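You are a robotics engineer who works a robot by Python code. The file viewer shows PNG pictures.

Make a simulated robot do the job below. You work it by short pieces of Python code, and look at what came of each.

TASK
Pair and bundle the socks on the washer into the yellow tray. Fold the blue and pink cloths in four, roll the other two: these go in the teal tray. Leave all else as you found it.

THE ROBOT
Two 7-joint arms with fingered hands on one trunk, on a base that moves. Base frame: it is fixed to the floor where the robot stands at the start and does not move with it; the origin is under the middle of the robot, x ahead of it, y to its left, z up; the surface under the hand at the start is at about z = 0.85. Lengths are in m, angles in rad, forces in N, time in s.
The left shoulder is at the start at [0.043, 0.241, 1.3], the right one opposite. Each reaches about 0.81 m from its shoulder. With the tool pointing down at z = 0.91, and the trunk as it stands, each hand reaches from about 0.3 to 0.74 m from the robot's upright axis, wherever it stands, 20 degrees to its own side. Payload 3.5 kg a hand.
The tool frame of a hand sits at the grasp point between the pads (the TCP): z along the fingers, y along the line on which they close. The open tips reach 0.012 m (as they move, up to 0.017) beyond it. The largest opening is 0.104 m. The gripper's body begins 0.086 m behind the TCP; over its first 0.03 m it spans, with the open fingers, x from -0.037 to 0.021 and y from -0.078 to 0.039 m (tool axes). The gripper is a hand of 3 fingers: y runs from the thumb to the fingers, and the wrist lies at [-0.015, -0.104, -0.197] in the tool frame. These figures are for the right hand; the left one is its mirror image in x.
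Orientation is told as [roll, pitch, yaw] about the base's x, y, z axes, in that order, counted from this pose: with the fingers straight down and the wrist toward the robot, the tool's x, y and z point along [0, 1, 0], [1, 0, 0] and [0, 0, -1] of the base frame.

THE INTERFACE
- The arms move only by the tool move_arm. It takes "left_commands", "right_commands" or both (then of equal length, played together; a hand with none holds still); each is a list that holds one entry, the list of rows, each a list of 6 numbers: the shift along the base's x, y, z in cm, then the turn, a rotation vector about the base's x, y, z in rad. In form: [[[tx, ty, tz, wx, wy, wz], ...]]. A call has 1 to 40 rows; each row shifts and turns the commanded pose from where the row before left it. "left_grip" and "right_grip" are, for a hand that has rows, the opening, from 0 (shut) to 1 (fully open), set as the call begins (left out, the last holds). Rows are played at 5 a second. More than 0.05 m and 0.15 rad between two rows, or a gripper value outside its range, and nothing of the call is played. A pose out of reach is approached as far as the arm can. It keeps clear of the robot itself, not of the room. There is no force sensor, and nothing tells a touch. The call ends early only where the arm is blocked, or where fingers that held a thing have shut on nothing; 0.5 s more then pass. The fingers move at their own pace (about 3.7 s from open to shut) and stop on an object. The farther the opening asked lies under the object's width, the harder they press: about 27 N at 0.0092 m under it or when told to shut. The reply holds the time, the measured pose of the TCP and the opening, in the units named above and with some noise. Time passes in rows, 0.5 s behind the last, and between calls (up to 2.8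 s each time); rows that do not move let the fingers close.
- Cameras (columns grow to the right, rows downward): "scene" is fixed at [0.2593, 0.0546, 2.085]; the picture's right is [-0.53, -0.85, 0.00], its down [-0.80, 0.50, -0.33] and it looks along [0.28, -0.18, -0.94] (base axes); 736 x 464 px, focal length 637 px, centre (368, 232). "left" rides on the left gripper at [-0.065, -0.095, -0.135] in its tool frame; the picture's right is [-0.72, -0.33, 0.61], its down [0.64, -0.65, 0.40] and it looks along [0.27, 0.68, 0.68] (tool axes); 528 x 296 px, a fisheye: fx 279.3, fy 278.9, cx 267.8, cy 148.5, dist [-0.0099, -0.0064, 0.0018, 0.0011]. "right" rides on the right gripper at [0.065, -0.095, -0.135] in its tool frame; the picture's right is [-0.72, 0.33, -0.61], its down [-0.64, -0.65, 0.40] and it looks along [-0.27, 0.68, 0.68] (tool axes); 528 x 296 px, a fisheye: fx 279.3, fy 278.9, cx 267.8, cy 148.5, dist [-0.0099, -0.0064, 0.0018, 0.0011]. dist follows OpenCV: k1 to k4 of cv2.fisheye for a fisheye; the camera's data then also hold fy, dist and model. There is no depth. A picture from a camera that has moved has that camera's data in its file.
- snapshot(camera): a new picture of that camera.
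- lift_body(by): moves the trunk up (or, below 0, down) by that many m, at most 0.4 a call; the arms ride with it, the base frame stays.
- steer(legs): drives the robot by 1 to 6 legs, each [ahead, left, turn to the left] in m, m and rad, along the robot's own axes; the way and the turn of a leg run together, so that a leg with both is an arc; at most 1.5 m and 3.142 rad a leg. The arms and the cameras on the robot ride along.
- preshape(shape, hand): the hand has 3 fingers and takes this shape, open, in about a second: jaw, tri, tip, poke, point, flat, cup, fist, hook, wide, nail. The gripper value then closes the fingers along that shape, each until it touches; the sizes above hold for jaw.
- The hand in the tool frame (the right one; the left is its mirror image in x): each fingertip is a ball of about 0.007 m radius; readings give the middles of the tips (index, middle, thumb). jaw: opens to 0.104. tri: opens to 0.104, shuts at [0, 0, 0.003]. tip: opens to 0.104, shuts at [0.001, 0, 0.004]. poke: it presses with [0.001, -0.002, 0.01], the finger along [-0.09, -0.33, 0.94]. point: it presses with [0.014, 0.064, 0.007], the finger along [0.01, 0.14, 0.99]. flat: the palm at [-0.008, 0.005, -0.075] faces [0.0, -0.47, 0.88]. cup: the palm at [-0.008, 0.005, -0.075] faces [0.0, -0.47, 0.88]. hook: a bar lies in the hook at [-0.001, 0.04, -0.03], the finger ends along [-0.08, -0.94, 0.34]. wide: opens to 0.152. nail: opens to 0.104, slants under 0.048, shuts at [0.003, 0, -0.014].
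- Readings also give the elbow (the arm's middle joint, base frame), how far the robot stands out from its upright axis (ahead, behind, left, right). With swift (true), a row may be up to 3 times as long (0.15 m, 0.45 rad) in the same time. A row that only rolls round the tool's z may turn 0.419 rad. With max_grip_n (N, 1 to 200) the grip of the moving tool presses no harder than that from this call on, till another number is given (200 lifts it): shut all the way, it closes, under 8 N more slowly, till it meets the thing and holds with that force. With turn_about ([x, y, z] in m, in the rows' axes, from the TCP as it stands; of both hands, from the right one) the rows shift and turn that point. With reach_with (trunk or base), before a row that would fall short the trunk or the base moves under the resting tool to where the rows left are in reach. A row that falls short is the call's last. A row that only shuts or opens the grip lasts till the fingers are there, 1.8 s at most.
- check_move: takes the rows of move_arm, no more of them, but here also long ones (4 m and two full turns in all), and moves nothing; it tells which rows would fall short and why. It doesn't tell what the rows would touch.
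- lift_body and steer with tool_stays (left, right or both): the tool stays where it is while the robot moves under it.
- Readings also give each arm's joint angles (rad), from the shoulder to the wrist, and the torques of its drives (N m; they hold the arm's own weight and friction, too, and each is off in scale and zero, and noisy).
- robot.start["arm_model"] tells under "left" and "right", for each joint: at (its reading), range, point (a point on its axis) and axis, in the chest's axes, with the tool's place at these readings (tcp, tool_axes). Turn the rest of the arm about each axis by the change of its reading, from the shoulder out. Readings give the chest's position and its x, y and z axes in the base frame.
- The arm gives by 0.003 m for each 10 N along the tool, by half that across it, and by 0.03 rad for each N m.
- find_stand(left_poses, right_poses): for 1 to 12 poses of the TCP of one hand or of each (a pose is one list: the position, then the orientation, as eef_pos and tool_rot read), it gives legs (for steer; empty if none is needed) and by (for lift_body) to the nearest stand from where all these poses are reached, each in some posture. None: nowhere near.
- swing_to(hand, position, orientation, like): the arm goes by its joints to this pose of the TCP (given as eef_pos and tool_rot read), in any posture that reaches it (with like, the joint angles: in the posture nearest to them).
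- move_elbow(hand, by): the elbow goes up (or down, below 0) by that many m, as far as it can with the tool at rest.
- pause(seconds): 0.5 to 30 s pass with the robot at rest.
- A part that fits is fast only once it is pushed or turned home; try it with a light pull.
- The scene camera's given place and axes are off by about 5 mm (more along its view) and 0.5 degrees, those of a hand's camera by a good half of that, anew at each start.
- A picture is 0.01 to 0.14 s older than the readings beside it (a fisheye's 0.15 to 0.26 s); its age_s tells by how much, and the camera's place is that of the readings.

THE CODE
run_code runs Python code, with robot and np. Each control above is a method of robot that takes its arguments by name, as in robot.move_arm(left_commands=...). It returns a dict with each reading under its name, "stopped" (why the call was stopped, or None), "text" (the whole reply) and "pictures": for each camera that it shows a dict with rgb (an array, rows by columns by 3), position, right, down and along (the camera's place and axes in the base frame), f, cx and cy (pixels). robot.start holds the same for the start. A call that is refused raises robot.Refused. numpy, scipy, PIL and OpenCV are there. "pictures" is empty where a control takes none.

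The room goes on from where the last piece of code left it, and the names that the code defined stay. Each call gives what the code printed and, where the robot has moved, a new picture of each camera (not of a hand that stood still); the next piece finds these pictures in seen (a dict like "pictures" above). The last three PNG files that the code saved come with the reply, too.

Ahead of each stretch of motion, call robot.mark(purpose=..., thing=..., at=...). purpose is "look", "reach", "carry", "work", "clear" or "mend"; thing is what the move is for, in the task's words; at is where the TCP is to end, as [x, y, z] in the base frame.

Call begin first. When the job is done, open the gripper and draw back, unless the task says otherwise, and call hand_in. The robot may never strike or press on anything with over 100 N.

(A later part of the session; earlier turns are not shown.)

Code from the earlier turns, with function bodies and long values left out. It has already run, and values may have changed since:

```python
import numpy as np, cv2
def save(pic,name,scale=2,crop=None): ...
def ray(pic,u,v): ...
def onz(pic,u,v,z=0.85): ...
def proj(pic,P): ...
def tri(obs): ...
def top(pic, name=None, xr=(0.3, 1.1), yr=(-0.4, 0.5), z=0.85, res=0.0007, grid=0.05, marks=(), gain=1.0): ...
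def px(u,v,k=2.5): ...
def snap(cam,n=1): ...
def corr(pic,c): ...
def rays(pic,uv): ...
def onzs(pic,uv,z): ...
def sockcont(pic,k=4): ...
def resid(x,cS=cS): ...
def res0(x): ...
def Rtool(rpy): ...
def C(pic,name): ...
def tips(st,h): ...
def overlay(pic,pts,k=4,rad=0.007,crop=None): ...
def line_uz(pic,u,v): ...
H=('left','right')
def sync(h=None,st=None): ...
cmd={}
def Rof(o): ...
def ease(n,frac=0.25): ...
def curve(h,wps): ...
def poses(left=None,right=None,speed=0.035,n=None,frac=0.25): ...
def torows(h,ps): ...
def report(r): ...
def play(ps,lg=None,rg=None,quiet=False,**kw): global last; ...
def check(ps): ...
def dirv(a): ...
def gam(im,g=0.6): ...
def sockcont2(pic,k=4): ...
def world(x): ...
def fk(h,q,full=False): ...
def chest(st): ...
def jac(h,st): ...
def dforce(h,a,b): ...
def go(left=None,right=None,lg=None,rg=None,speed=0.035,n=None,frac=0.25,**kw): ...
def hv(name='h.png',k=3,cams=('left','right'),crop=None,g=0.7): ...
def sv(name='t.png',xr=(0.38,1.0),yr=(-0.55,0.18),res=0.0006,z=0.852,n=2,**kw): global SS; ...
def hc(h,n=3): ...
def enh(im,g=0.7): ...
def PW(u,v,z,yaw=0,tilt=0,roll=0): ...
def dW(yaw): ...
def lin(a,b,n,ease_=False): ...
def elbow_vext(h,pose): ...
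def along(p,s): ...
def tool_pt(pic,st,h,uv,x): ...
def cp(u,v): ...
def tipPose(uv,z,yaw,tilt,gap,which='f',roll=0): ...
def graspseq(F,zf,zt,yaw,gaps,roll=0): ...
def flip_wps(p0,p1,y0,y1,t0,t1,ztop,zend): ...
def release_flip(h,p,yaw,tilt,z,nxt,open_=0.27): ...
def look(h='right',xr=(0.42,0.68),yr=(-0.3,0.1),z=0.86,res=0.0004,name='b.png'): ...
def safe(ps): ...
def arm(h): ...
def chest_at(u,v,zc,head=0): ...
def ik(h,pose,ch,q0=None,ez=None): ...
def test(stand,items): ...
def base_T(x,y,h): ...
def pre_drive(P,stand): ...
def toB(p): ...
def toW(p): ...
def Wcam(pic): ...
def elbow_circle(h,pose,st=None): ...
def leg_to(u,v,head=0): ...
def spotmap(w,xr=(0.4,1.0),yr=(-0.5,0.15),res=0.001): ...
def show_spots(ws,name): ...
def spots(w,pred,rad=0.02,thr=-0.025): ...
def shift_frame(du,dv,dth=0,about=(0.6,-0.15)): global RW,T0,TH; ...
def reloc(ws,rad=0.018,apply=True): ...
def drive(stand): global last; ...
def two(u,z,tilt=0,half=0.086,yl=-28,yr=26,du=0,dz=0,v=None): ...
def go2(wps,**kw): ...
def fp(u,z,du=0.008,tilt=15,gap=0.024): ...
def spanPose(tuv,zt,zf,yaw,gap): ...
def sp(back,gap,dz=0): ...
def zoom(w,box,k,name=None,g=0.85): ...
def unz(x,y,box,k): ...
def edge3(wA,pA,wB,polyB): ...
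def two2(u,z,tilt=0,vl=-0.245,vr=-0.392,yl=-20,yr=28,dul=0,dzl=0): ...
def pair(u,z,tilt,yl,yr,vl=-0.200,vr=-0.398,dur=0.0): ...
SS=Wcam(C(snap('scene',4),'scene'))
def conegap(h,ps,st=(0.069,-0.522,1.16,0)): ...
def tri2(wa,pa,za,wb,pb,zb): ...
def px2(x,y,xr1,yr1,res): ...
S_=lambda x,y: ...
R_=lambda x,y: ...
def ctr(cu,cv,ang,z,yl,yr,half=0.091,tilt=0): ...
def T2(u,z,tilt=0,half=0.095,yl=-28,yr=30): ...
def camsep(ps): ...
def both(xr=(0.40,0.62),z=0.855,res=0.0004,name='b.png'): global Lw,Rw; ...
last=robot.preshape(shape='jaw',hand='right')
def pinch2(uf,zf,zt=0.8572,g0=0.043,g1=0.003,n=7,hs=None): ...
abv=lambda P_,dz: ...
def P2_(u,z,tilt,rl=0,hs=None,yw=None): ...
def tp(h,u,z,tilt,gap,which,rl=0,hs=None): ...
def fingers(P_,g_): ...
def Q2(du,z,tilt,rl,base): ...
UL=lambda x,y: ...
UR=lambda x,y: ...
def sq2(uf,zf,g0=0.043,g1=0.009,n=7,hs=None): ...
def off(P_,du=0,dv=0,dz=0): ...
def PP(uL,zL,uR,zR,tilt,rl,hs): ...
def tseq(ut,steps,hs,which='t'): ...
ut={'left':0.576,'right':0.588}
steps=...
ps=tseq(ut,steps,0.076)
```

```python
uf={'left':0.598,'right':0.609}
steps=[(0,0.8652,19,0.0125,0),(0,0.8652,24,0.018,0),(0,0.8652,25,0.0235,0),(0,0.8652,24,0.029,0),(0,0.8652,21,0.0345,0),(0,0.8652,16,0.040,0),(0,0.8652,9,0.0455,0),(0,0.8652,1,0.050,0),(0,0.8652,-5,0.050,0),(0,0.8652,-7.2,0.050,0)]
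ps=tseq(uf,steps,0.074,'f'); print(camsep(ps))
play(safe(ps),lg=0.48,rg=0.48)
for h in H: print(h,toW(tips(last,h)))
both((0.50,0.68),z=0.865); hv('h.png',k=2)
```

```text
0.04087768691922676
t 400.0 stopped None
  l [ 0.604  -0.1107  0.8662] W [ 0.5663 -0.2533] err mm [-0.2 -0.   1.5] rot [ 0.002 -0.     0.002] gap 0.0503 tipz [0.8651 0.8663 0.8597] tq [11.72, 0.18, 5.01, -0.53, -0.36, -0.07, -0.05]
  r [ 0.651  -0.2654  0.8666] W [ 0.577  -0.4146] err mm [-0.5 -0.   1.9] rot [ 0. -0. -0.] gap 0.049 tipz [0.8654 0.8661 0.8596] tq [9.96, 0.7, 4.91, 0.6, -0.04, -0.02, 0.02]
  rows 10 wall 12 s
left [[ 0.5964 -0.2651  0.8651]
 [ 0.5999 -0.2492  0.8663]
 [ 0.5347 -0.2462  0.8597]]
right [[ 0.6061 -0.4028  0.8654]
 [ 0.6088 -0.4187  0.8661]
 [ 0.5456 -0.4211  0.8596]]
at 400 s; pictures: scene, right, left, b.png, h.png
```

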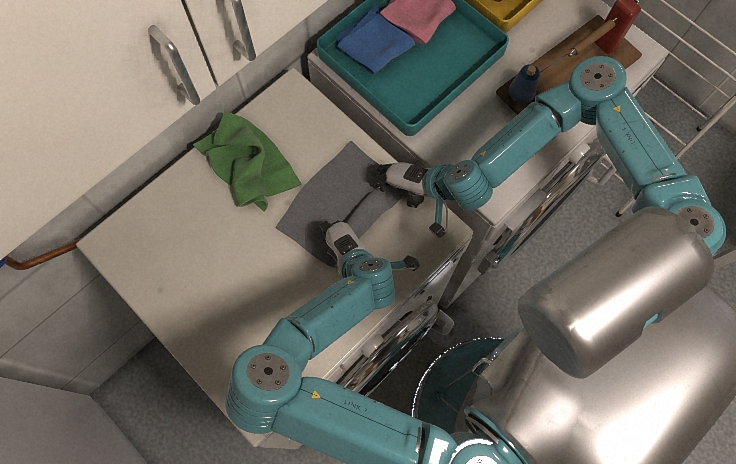

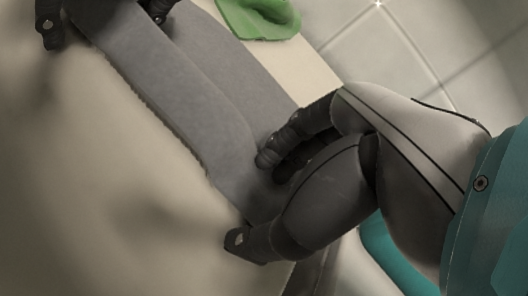

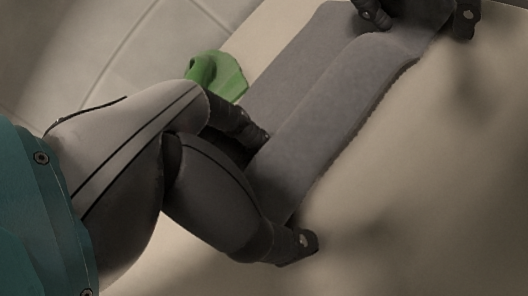

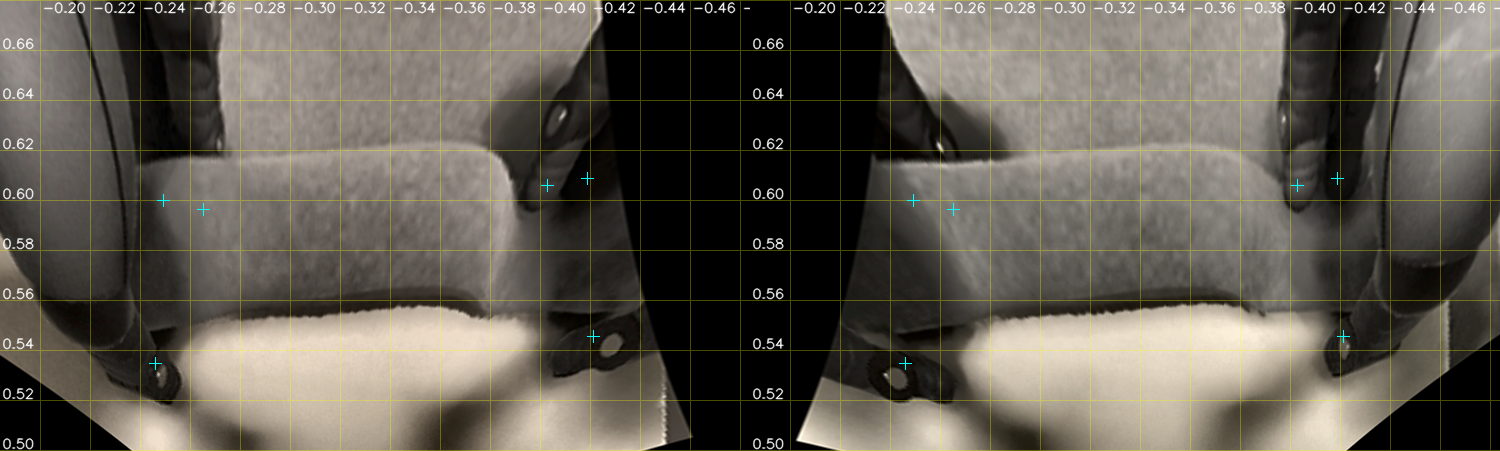

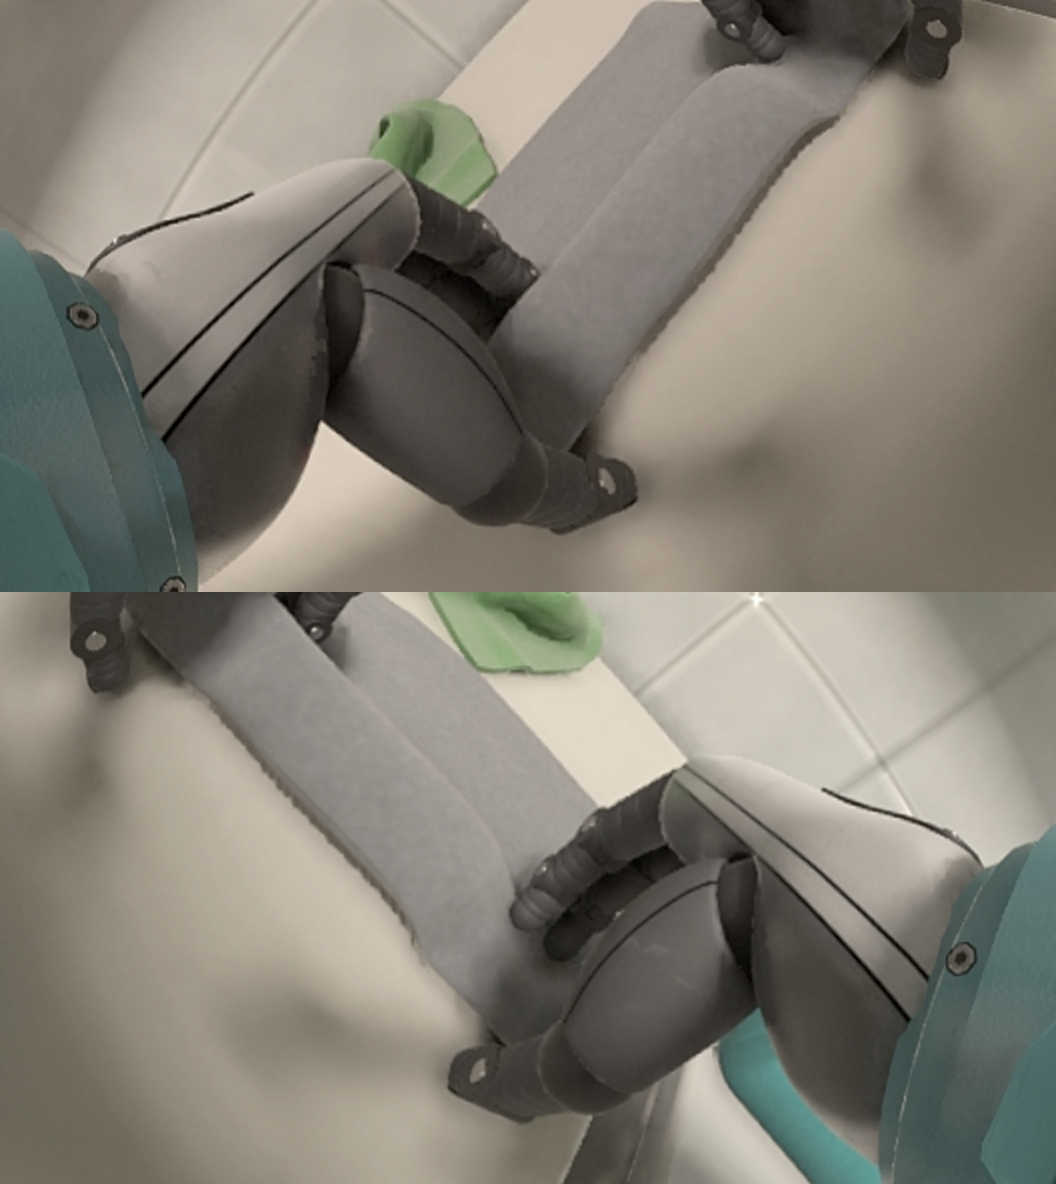

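```python
HS=0.074
sq={'left':pinch2((0.598,0.608),0.8625,g0=0.050,g1=0.008,n=8)['left'],'right':pinch2((0.598,0.608),0.8648,g0=0.050,g1=0.008,n=8)['right']}
robot.mark(purpose='work',thing='grey cloth',at=list(map(float,sq['right'][-1][0])))
ps={h:sq[h]+[sq[h][-1]] for h in H}; print(camsep(ps))
play(safe(ps),lg=0,rg=0,max_grip_n=10)
for h in H: print(h,toW(tips(last,h)),last[h+'_fingertips'])
both((0.50,0.68),z=0.87); hv('h.png',k=2)
```

```text
0.07757324118032462
t 402.4 stopped None
  l [ 0.625  -0.1105  0.867 ] W [ 0.5868 -0.2578] err mm [ 0.1 -0.2  3.8] rot [0.002 0.004 0.   ] gap 0.0 tipz [0.8639 0.8615 0.8584] tq [9.37, -0.26, 3.5, -0.16, 0.02, 0.01, 0.0]
  r [ 0.6687 -0.2566  0.8684] W [ 0.5962 -0.4101] err mm [-0.5  0.2  4.1] rot [ 0.007 -0.004 -0.001] gap 0.001 tipz [0.8663 0.866  0.8602] tq [7.86, 0.61, 3.3, 0.32, 0.25, -0.21, -0.04]
  rows 9 wall 13 s
left [[ 0.5924 -0.2652  0.8639]
 [ 0.5944 -0.2472  0.8615]
 [ 0.5747 -0.2551  0.8584]] [[-0.006, 0.0061, 0.0047], [0.012, 0.0038, 0.0066], [0.0002, -0.0141, 0.0054]]
right [[ 0.6021 -0.4031  0.8663]
 [ 0.6066 -0.4189  0.866 ]
 [ 0.5836 -0.4118  0.8602]] [[0.0056, 0.006, 0.0045], [-0.0108, 0.007, 0.0051], [0.0009, -0.0148, 0.0032]]
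at 403 s; pictures: scene, right, left, b.png, h.png
```

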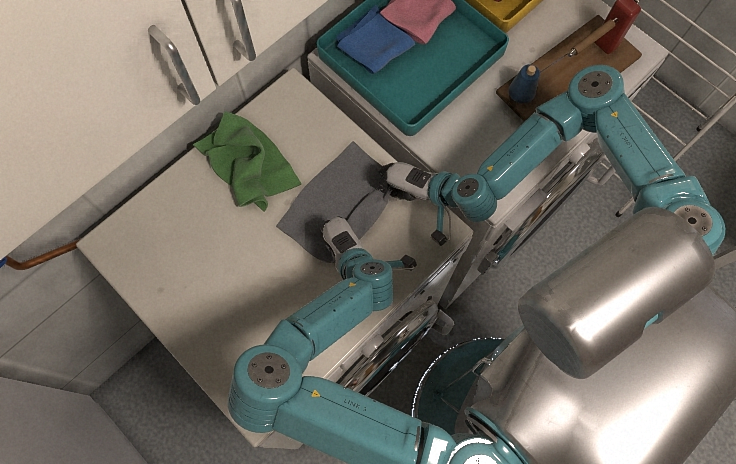

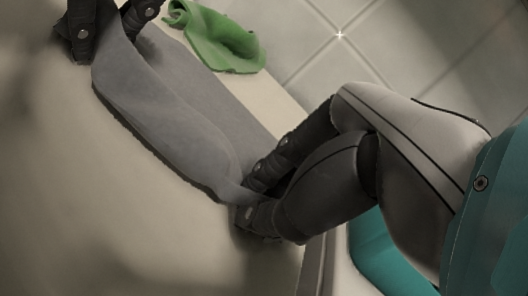

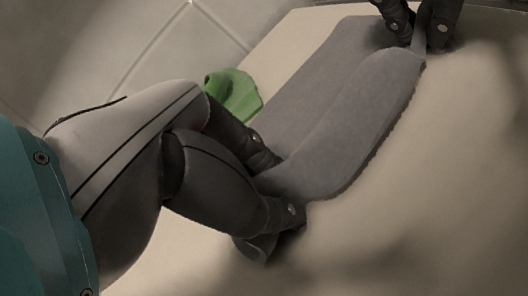

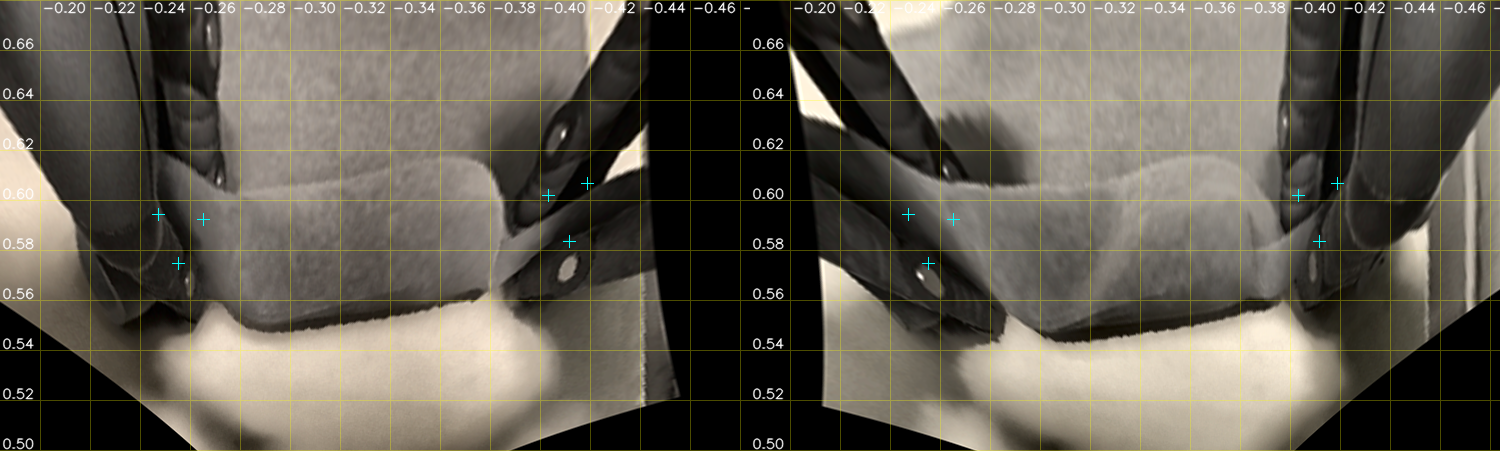

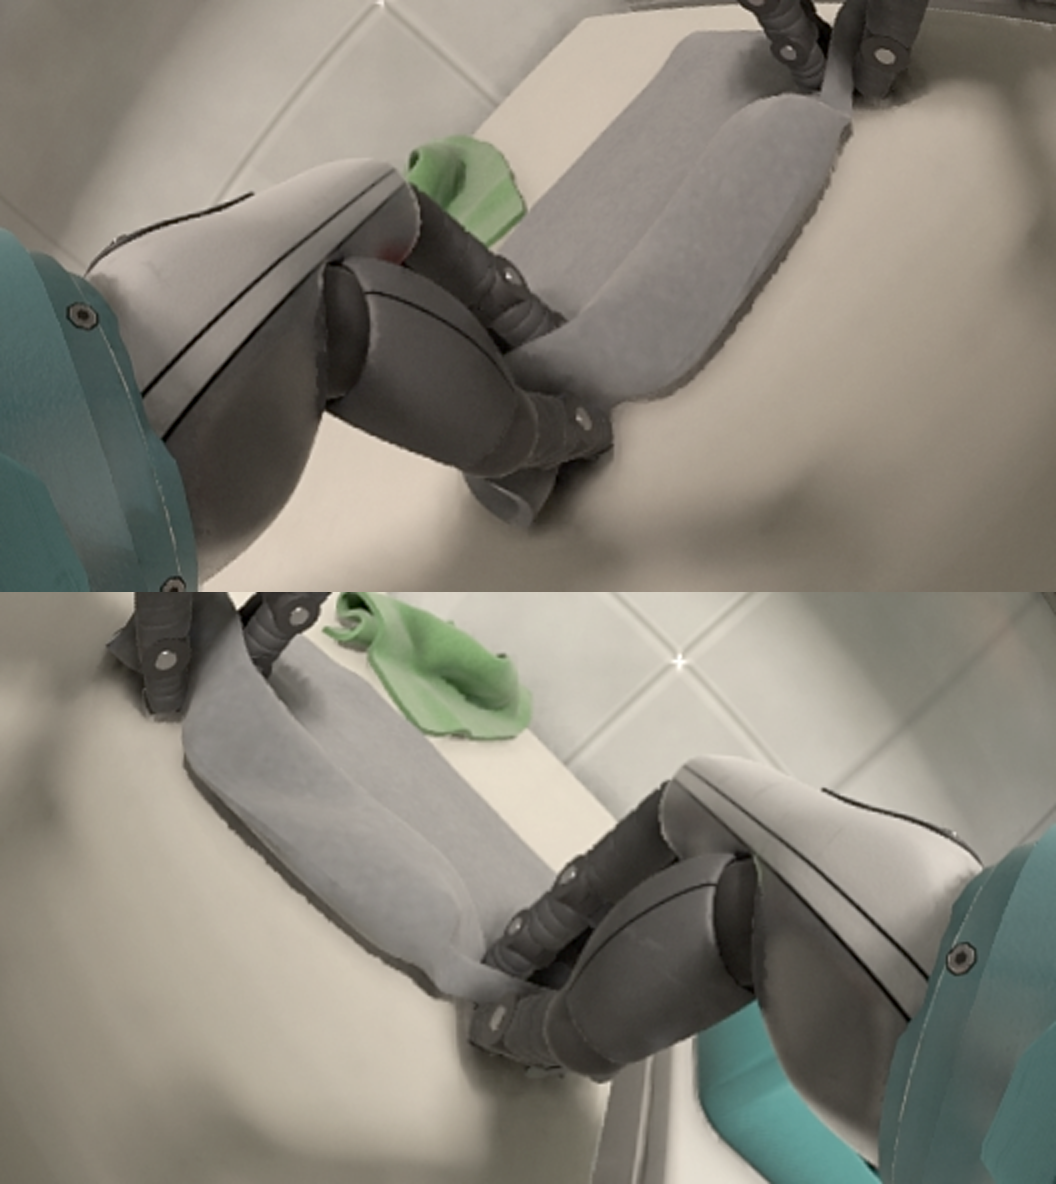

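```python
wp=[PP(0.588,0.880,0.599,0.882,10,4,0.078),PP(0.598,0.889,0.611,0.892,25,8,0.080),PP(0.612,0.888,0.627,0.890,38,10,0.081)]
ps=poses([w[0] for w in wp],[w[1] for w in wp],n=9); print(camsep(ps),len(ps['left']))
robot.mark(purpose='work',thing='grey cloth',at=list(map(float,wp[-1][1][0])))
play(safe(ps))
for h in H: print(h,toW(tips(last,h)),last[h+'_fingertips'])
both((0.54,0.72),z=0.875); hv('h.png',k=2)
```

```text
0.07755009848482465 9
t 405.2 stopped None
  l [ 0.6482 -0.1002  0.8884] W [ 0.6117 -0.2531] err mm [-0.2 -0.1  0.4] rot [ 0.001 -0.    -0.001] gap 0.0 tipz [0.8828 0.8793 0.894 ] tq [16.55, 0.53, 5.11, -1.58, -0.01, 0.09, 0.05]
  r [ 0.6992 -0.2547  0.8903] W [ 0.6264 -0.4151] err mm [-0.6 -0.3  0.3] rot [ 0.003 -0.001 -0.002] gap 0.0 tipz [0.8854 0.8834 0.897 ] tq [16.08, 0.58, 4.64, -0.07, 0.07, 0.02, -0.01]
  rows 9 wall 13 s
left [[ 0.6122 -0.2608  0.8828]
 [ 0.6117 -0.2422  0.8793]
 [ 0.5997 -0.2514  0.894 ]] [[-0.0068, 0.0051, 0.0044], [0.012, 0.0038, 0.0066], [-0.0003, -0.013, 0.0031]]
right [[ 0.6268 -0.4087  0.8854]
 [ 0.6276 -0.4251  0.8834]
 [ 0.6128 -0.4165  0.897 ]] [[0.0056, 0.0044, 0.0038], [-0.0109, 0.0035, 0.0041], [0.0009, -0.0148, 0.0032]]
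at 405 s; pictures: scene, right, left, b.png, h.png
```

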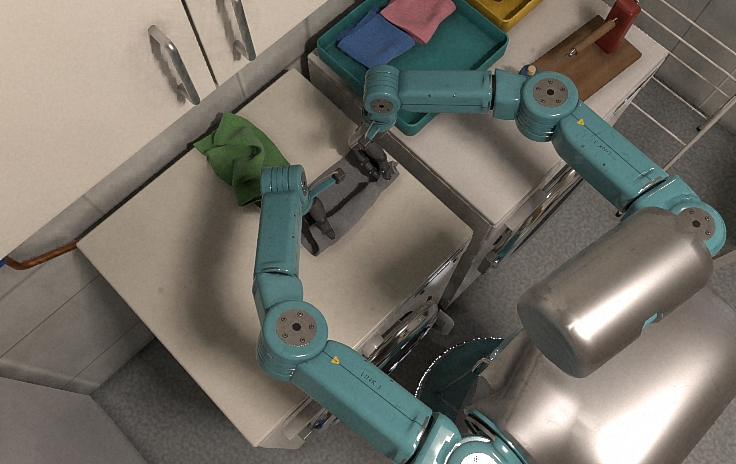

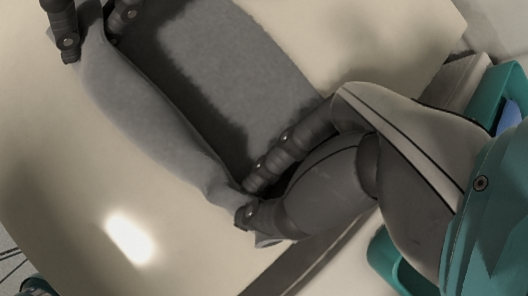

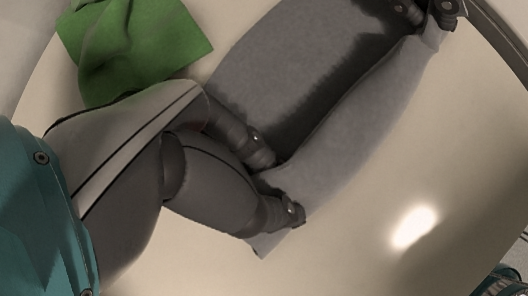

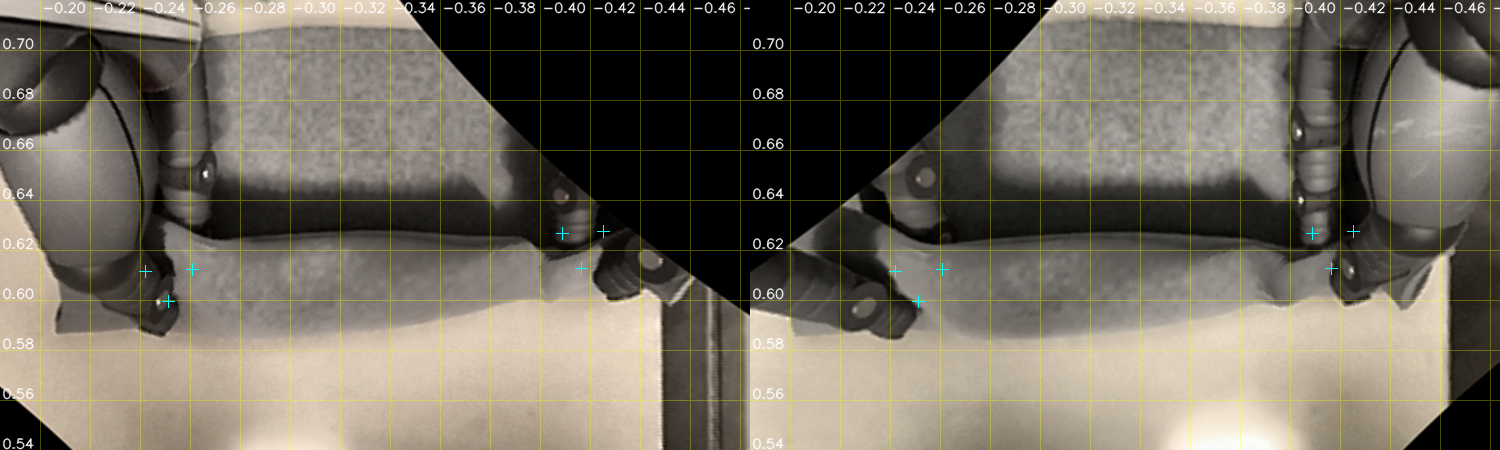

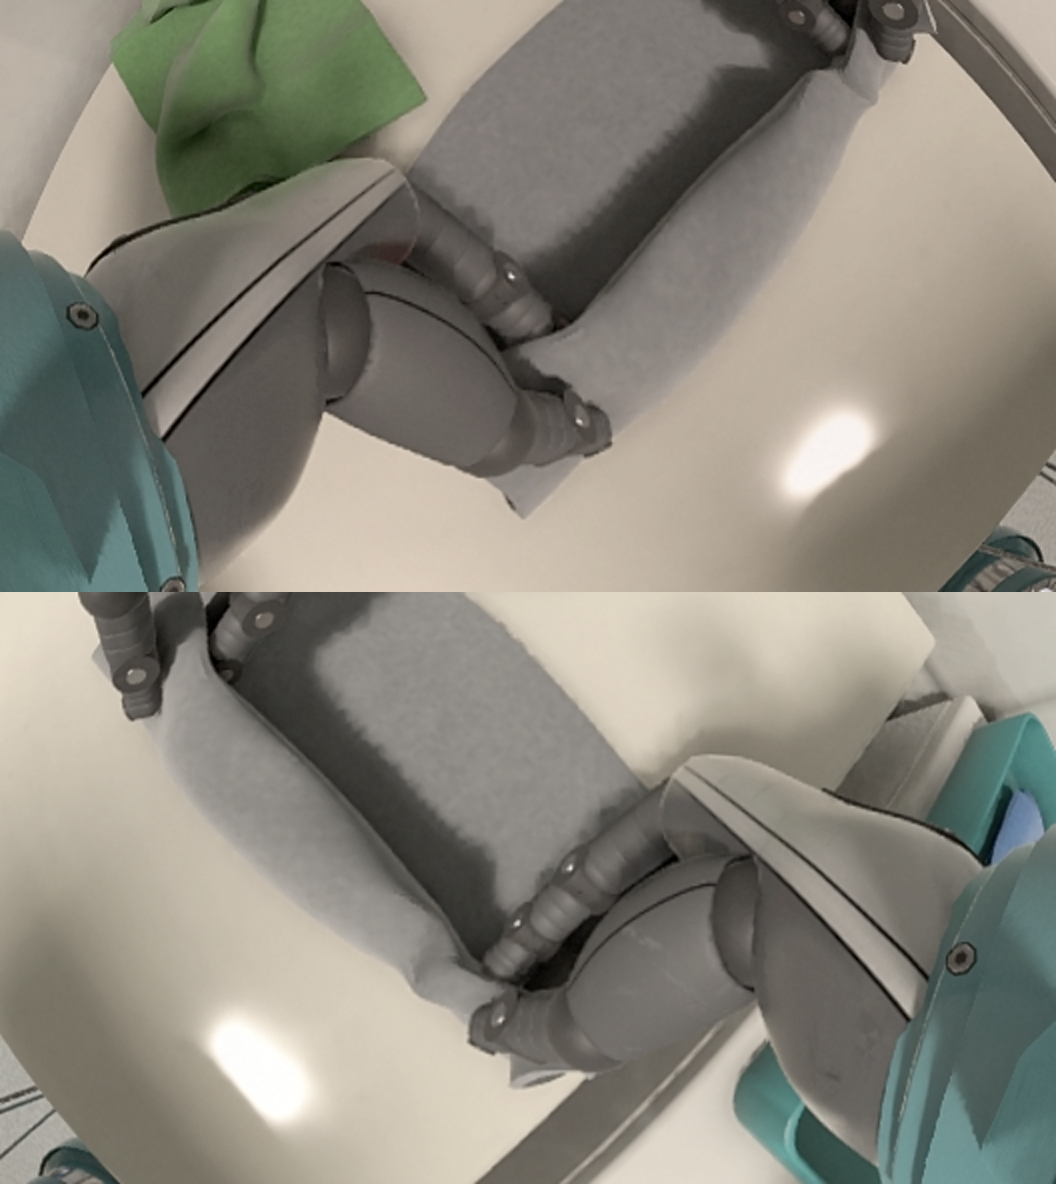

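```python
wp=[PP(0.622,0.882,0.640,0.884,40,9,0.080),PP(0.626,0.8735,0.646,0.8735,38,6,0.079)]
ps=poses([w[0] for w in wp],[w[1] for w in wp],n=4); print(camsep(ps),len(ps['left']))
play(safe(ps))
ut={h:toW(tips(last,h))[2][0] for h in H}; print(ut)
steps=[(0.0,0.878,31,0.006,5),(-0.001,0.876,23,0.011,4),(-0.001,0.874,15,0.016,3),(-0.001,0.8725,8,0.021,2),(-0.001,0.8715,3,0.027,1),(-0.001,0.871,-3,0.032,0),(-0.001,0.871,-10,0.034,0),(-0.001,0.871,-18,0.034,0),(-0.001,0.871,-24,0.034,0)]
ps=tseq(ut,steps,0.078)
for h in H: print([fingers(p,s[3]).round(3).tolist() for p,s in zip(ps[h],steps)])
print(camsep(ps))
play(safe(ps),lg=0.33,rg=0.33)
for h in H: print(h,toW(tips(last,h)))
both((0.56,0.74),z=0.87); hv('h.png',k=2)
sv('t.png',xr=(0.52,0.80),yr=(-0.52,-0.15),res=0.0004,z=0.872,n=4,grid=0.02,marks=np.vstack([toW(tips(last,k)) for k in H]))
```

```text
0.057736081151206986 4
t 407.0 stopped None
  l [ 0.6624 -0.0983  0.8744] W [ 0.626  -0.2544] err mm [-0.1  0.5  0.9] rot [-0.001 -0.     0.   ] gap 0.0 tipz [0.8684 0.8659 0.88  ] tq [16.69, 0.41, 4.69, -1.88, 0.09, 0.0, 0.01]
  r [ 0.7179 -0.2484  0.8733] W [ 0.646  -0.4132] err mm [ 0.1 -0.2 -0.2] rot [ 0.003 -0.001 -0.004] gap 0.0 tipz [0.8681 0.867  0.88  ] tq [15.08, 0.43, 3.68, -0.2, 0.08, -0.11, -0.01]
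  rows 4 wall 8 s
{'left': np.float64(0.6140083880305495), 'right': np.float64(0.6324752625482798)}
[[0.631, -0.26, 0.868], [0.636, -0.261, 0.866], [0.641, -0.262, 0.866], [0.647, -0.263, 0.868], [0.653, -0.265, 0.869], [0.658, -0.266, 0.873], [0.659, -0.266, 0.879], [0.658, -0.265, 0.886], [0.656, -0.265, 0.891]]
[[0.649, -0.408, 0.868], [0.654, -0.407, 0.866], [0.66, -0.406, 0.866], [0.665, -0.405, 0.868], [0.672, -0.403, 0.869], [0.676, -0.402, 0.873], [0.678, -0.402, 0.879], [0.676, -0.403, 0.886], [0.674, -0.403, 0.891]]
0.055628269729456004
t 409.3 stopped None
  l [ 0.6706 -0.102   0.8845] W [ 0.6331 -0.2599] err mm [0.  0.4 0.5] rot [ 0.005 -0.    -0.001] gap 0.0344 tipz [0.8907 0.891  0.8716] tq [12.6, -0.05, 6.07, -0.3, -0.67, -0.21, 0.03]
  r [ 0.7219 -0.2423  0.8837] W [ 0.6513 -0.4082] err mm [-0.1 -0.5 -0.3] rot [ 0.003 -0.001  0.001] gap 0.0356 tipz [0.8897 0.8907 0.8709] tq [11.67, -0.23, 6.24, 0.17, -0.7, -0.05, 0.05]
  rows 9 wall 10 s
left [[ 0.6542 -0.2709  0.8907]
 [ 0.659  -0.2538  0.891 ]
 [ 0.6119 -0.2544  0.8716]]
right [[ 0.6738 -0.3975  0.8897]
 [ 0.6772 -0.4138  0.8907]
 [ 0.6298 -0.4133  0.8709]]
at 409 s; pictures: scene, right, left, b.png, h.png, t.png
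```

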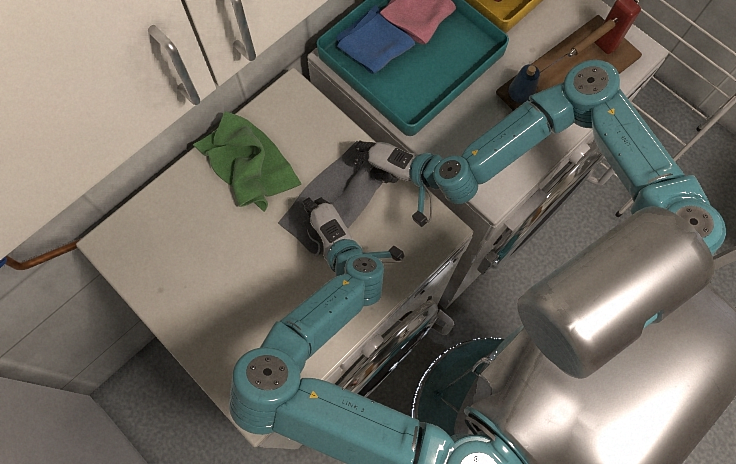

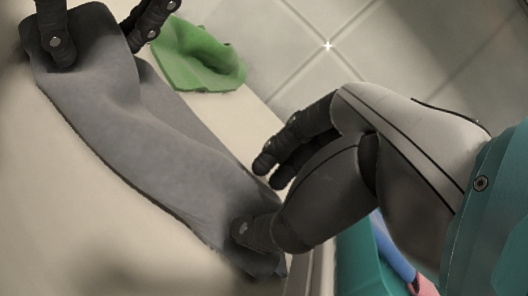

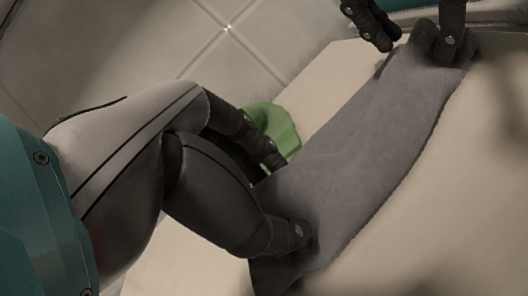

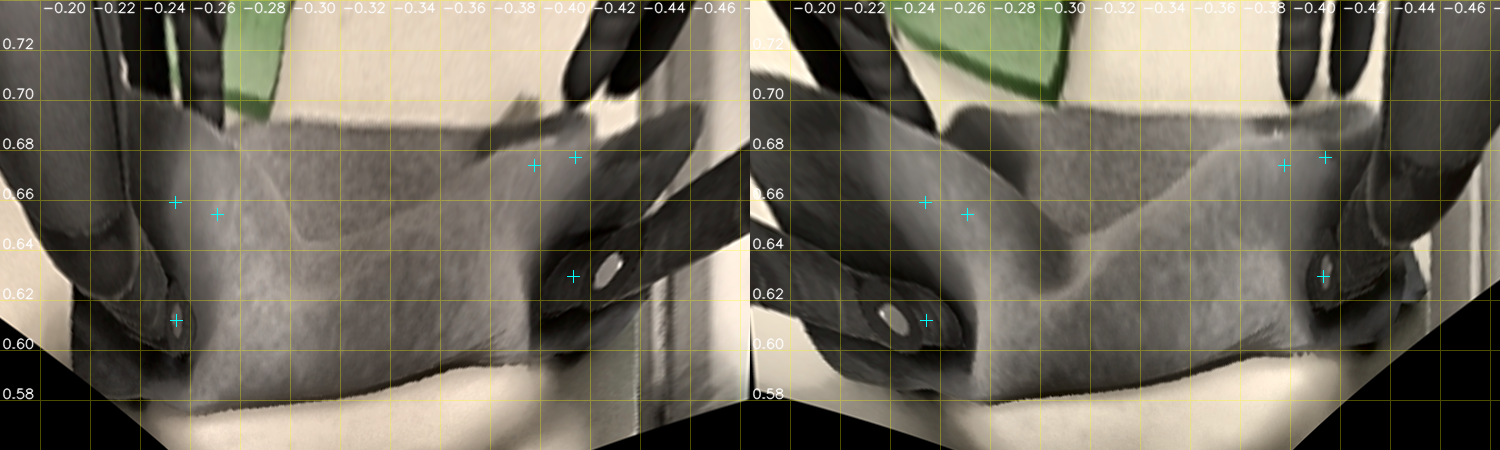

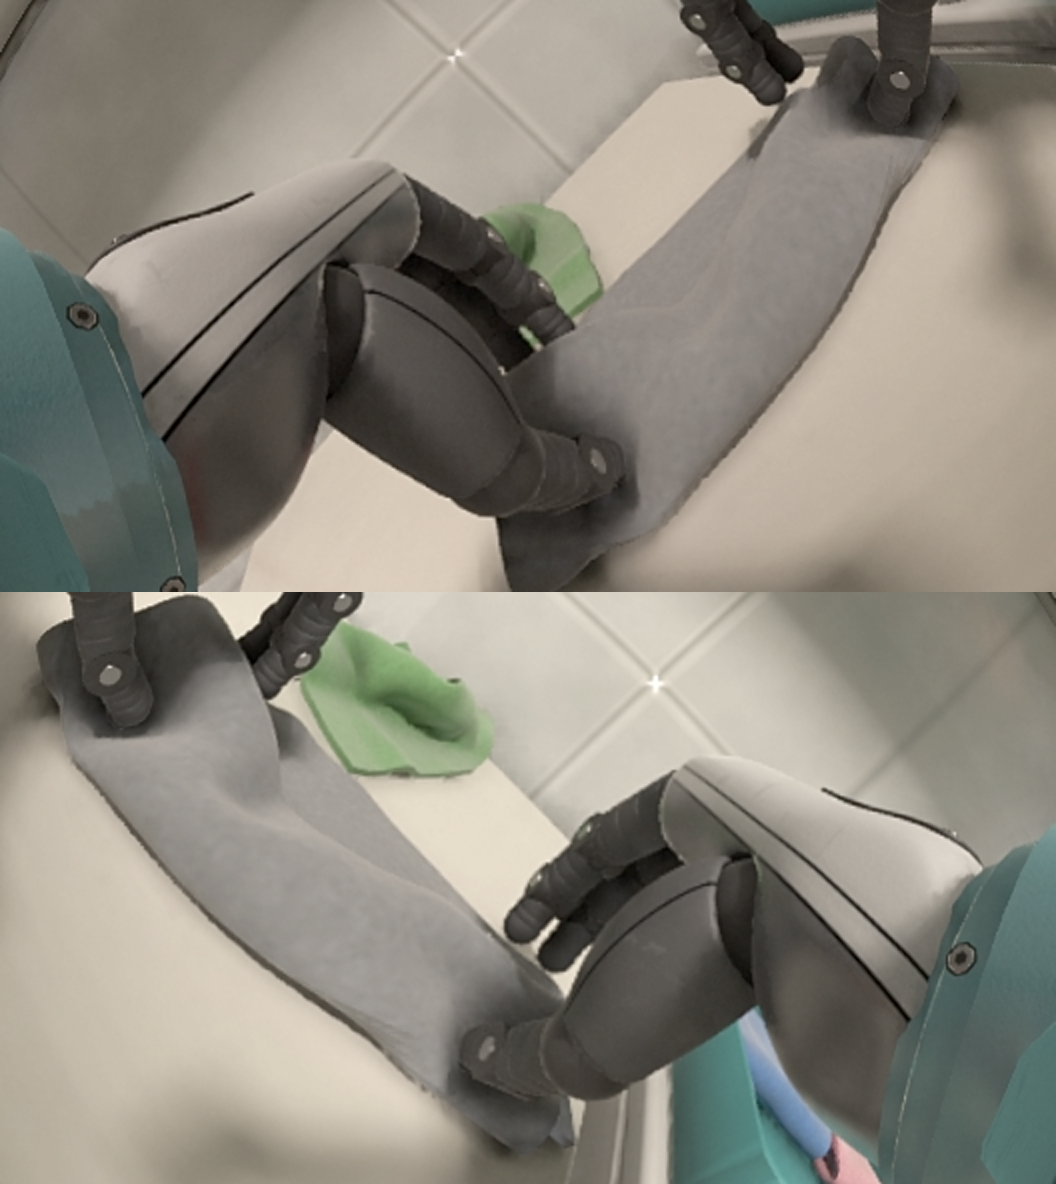

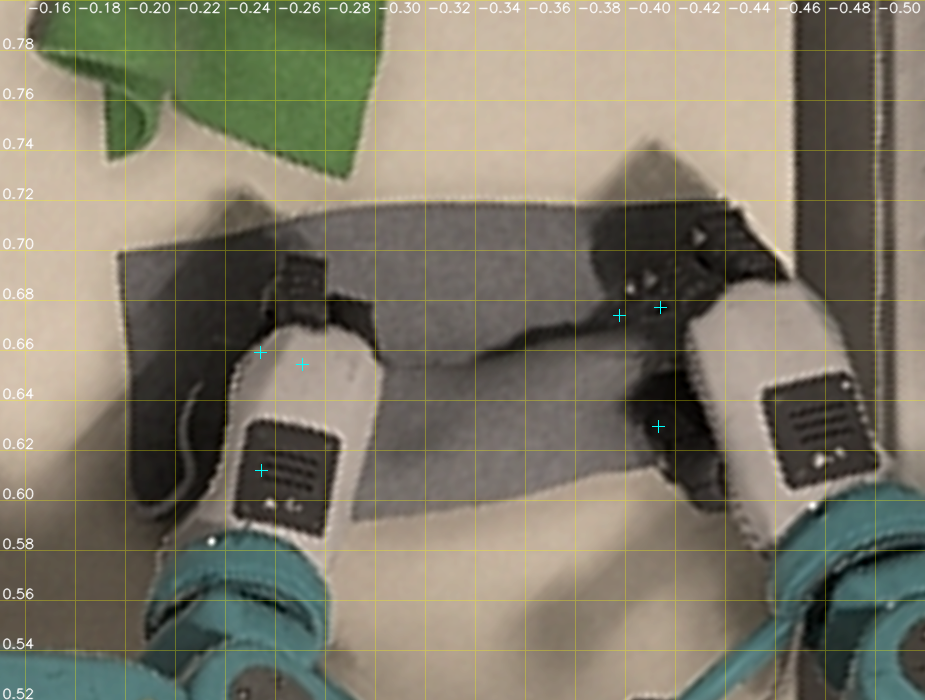

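```python
stepsR=[(0,0.871,-30,0.029,0),(0,0.871,-34,0.0235,0),(0,0.871,-35,0.018,0),(0,0.871,-34,0.0125,0),(0,0.871,-28,0.010,0),(0,0.871,-20,0.010,0),(0,0.871,-12,0.010,0),(0,0.871,-4,0.010,0),(0,0.871,4,0.010,0),(0,0.8715,11,0.010,0)]
psR=tseq({'left':0,'right':0.631},stepsR,0.077)['right']
sqL=pinch2((0.634,0.654),0.866,g0=0.046,g1=0.012,n=7)['left']
psL=poses([off(cmd['left'],0.002,0,0.020),abv(sqL[0],0.040),sqL[0]],None,n=10)['left']; print(len(psL))
ps={'left':psL,'right':psR}; print(camsep(ps)); print([fingers(p,0.04).round(3).tolist() for p in psL])
robot.mark(purpose='work',thing='grey cloth',at=list(map(float,psR[-1][0])))
play(safe(ps),lg=0.44,rg=0.096)
for h in H: print(h,toW(tips(last,h)))
both((0.55,0.74),z=0.865); hv('h.png',k=2)
```

```text
10
0.08374441598536168
[[0.66, -0.266, 0.899], [0.661, -0.266, 0.911], [0.658, -0.265, 0.911], [0.65, -0.263, 0.91], [0.64, -0.261, 0.908], [0.633, -0.26, 0.907], [0.631, -0.259, 0.905], [0.631, -0.259, 0.89], [0.631, -0.259, 0.874], [0.631, -0.259, 0.866]]
t 410.8 stopped stopped in row 5 (right hand): the held thing left the tool; the commanded pose is now the measured one
  l [ 0.6525 -0.1013  0.9054] W [ 0.6157 -0.2551] err mm [11.2  1.2 40.3] rot [ 0.007 -0.111 -0.   ] gap 0.0435 tipz [0.9086 0.9095 0.8951] tq [12.95, -0.26, 5.9, -0.84, -0.59, -0.1, 0.12]
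  r [ 0.7104 -0.2461  0.8802] W [ 0.6392 -0.4093] err mm [-3.6 -1.7  7.6] rot [ 0.299 -0.631 -0.001] gap 0.0097 tipz [0.8829 0.8827 0.8718] tq [11.14, -0.09, 5.47, 0.58, -0.63, -0.12, 0.04]
  rows 10 wall 7 s
time_s: 410.8
left_eef_pos: [0.6525, -0.1013, 0.9054]
left_tool_rot: [0.005, -0.258, 0.018]
left_finger_gap: 0.0435
left_shape: jaw
left_fingertips: [[-0.0063, 0.0293, 0.0044], [0.0108, 0.0301, 0.0038], [0.0002, -0.031, 0.0025]]
left_joint angles: [1.958, 0.529, -2.145, 2.037, 0.489, -1.037, 1.805]
left_joint torques: [12.95, -0.26, 5.9, -0.84, -0.59, -0.1, 0.12]
left_elbow: [0.393, 0.131, 1.203]
right_eef_pos: [0.7104, -0.2461, 0.8802]
right_tool_rot: [0.004, -0.506, 0.436]
right_finger_gap: 0.0097
right_shape: jaw
right_fingertips: [[0.0056, 0.0124, 0.0038], [-0.0119, 0.0118, 0.0036], [-0.0007, -0.012, 0.0029]]
right_joint angles: [1.487, 0.581, -1.824, 1.967, -0.007, -1.176, 1.703]
right_joint torques: [11.14, -0.09, 5.47, 0.58, -0.63, -0.12, 0.04]
right_elbow: [0.552, -0.607, 1.085]
left joints allow a turn about the tool's z of: [1.047, -1.92]
right joints allow a turn about the tool's z of: [1.92, -5.934]
trunk travel left (down, up): [-0.256, 0.498]
robot x, y, heading: [0.1351, -0.3084, 0.23]
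stands out: [0.61, 0.24, 0.44, 0.45]
chest position: [0.1956, -0.2968, 1.1618]
chest axes: [[0.9604, 0.2242, -0.1656], [-0.2273, 0.9738, 0.0], [0.1612, 0.0377, 0.9862]]
stopped in row 5 (right hand): the held thing left the tool; the commanded pose is now the measured one
Traceback (most recent call last):
  File "code174", line 7, in <module>
    play(safe(ps),lg=0.44,rg=0.096)
    ~~~~^^^^^^^^^^^^^^^^^^^^^^^^^^^
  File "code7", line 65, in play
    print(r['text']); raise RuntimeError('stopped: %s'%r['stopped'])
                      ^^^^^^^^^^^^^^^^^^^^^^^^^^^^^^^^^^^^^^^^^^^^^^
RuntimeError: stopped: stopped in row 5 (right hand): the held thing left the tool; the commanded pose is now the measured one
at 411 s; pictures: scene, right, left
```

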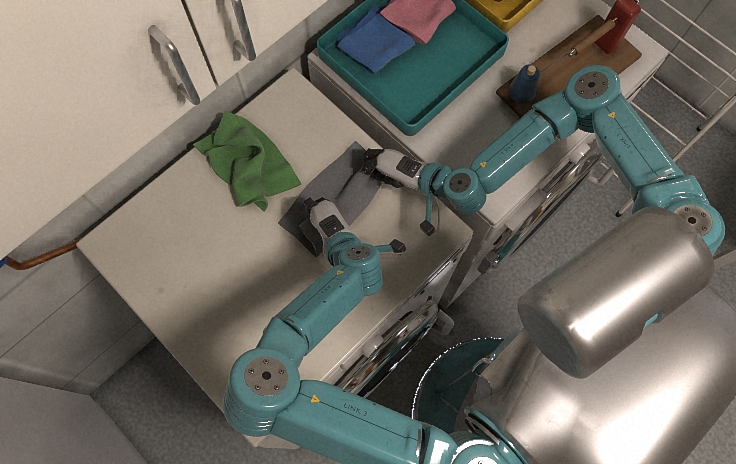

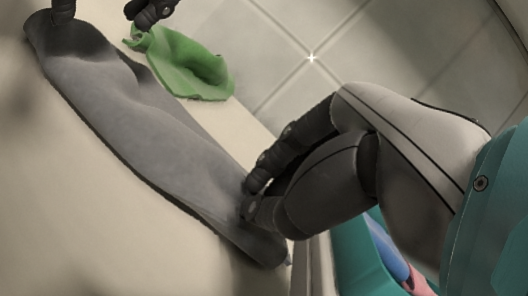

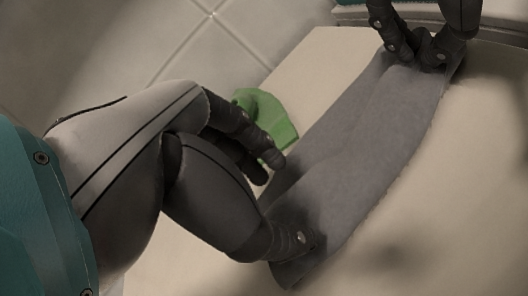

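```python
sync()
for h in H: print(h,toW(tips(last,h)))
both((0.55,0.74),z=0.87); hv('h.png',k=2)
sv('t.png',xr=(0.52,0.80),yr=(-0.52,-0.15),res=0.0004,z=0.872,n=4,grid=0.02,marks=np.vstack([toW(tips(last,k)) for k in H]))
```

```text
left [[ 0.6432 -0.2674  0.9086]
 [ 0.6473 -0.2508  0.9095]
 [ 0.587  -0.2488  0.8951]]
right [[ 0.6505 -0.4012  0.8829]
 [ 0.6535 -0.4184  0.8827]
 [ 0.6305 -0.4118  0.8718]]
at 411 s; pictures: b.png, h.png, t.png
```

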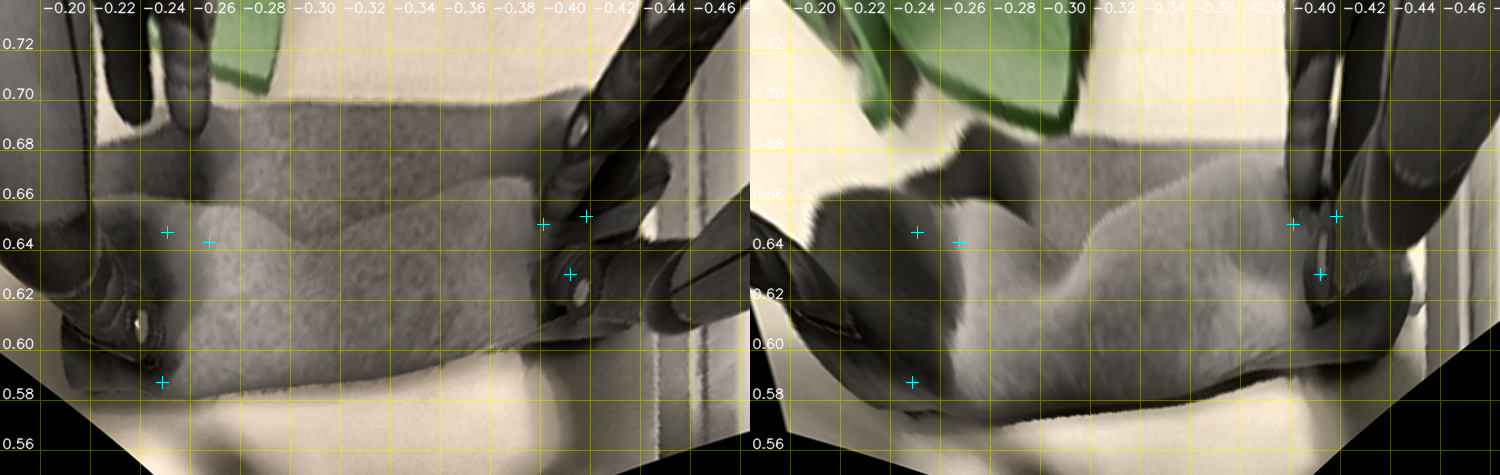

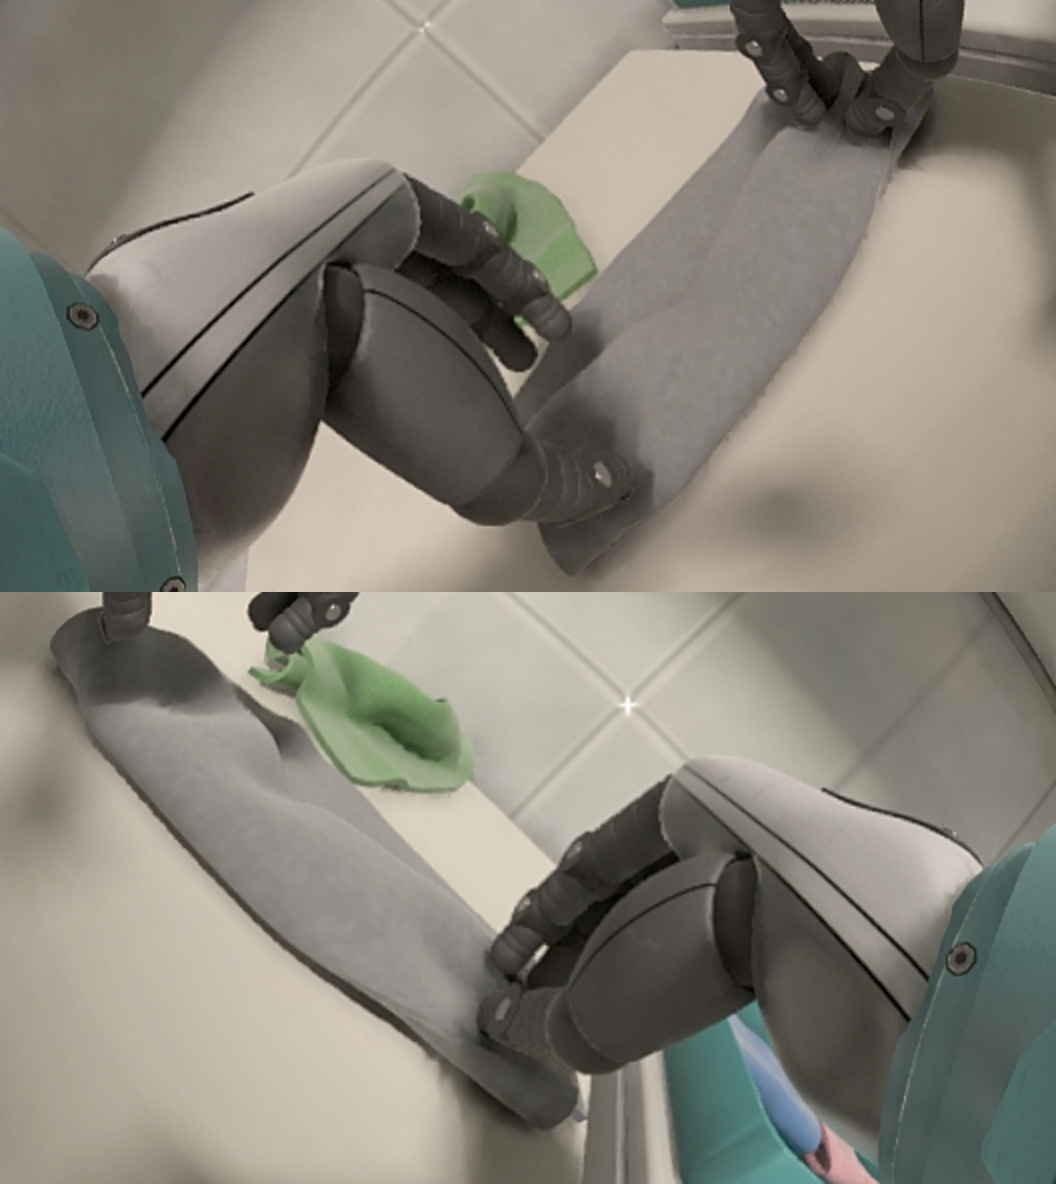

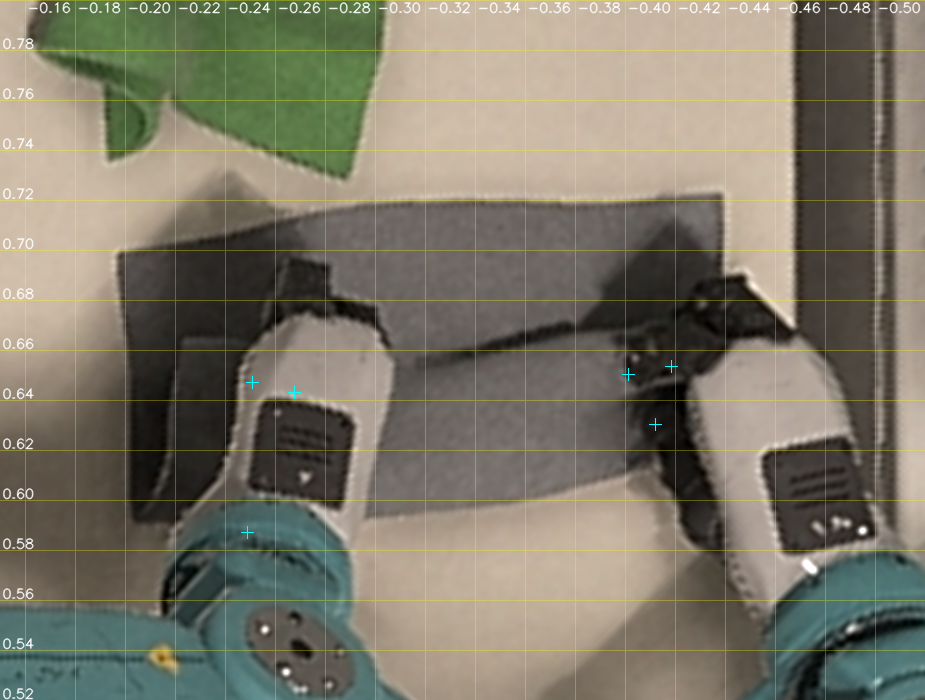

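```python
sq=sq2((0.636,0.656),(0.8655,0.866),g0=0.048,g1=0.011,n=8)
robot.mark(purpose='reach',thing='grey cloth',at=list(map(float,sq['right'][0][0])))
psR=poses(None,[off(cmd['right'],0.002,0,0.016),abv(sq['right'][0],0.034),sq['right'][0]],n=10)['right']
psL=poses([abv(sq['left'][0],0.034),sq['left'][0]],None,n=10)['left']
ps={'left':psL,'right':psR}; print(len(psL),len(psR),camsep(ps))
play(safe(ps),lg=0.46,rg=0.46)
for h in H: print(h,toW(tips(last,h)))
both((0.55,0.74),z=0.865); hv('h.png',k=2)
```

```text
10 10 0.08289600287216459
t 413.5 stopped None
  l [ 0.6427 -0.1024  0.8664] W [ 0.6059 -0.254 ] err mm [ 0.5 -0.4  1.6] rot [ 0.    -0.007 -0.002] gap 0.0468 tipz [0.8669 0.8668 0.8592] tq [11.76, -0.36, 4.78, -0.11, -0.14, 0.06, 0.02]
  r [ 0.6977 -0.2534  0.8668] W [ 0.6252 -0.4135] err mm [-0.5  0.9  1.7] rot [ 0.003 -0.001  0.002] gap 0.0469 tipz [0.868  0.8681 0.8589] tq [10.92, 0.66, 5.13, 0.09, -0.31, -0.23, 0.04]
  rows 10 wall 9 s
left [[ 0.6346 -0.2665  0.8669]
 [ 0.6384 -0.2505  0.8668]
 [ 0.5759 -0.2477  0.8592]]
right [[ 0.6538 -0.4007  0.868 ]
 [ 0.6576 -0.4173  0.8681]
 [ 0.5948 -0.4199  0.8589]]
at 413 s; pictures: scene, right, left, b.png, h.png
```

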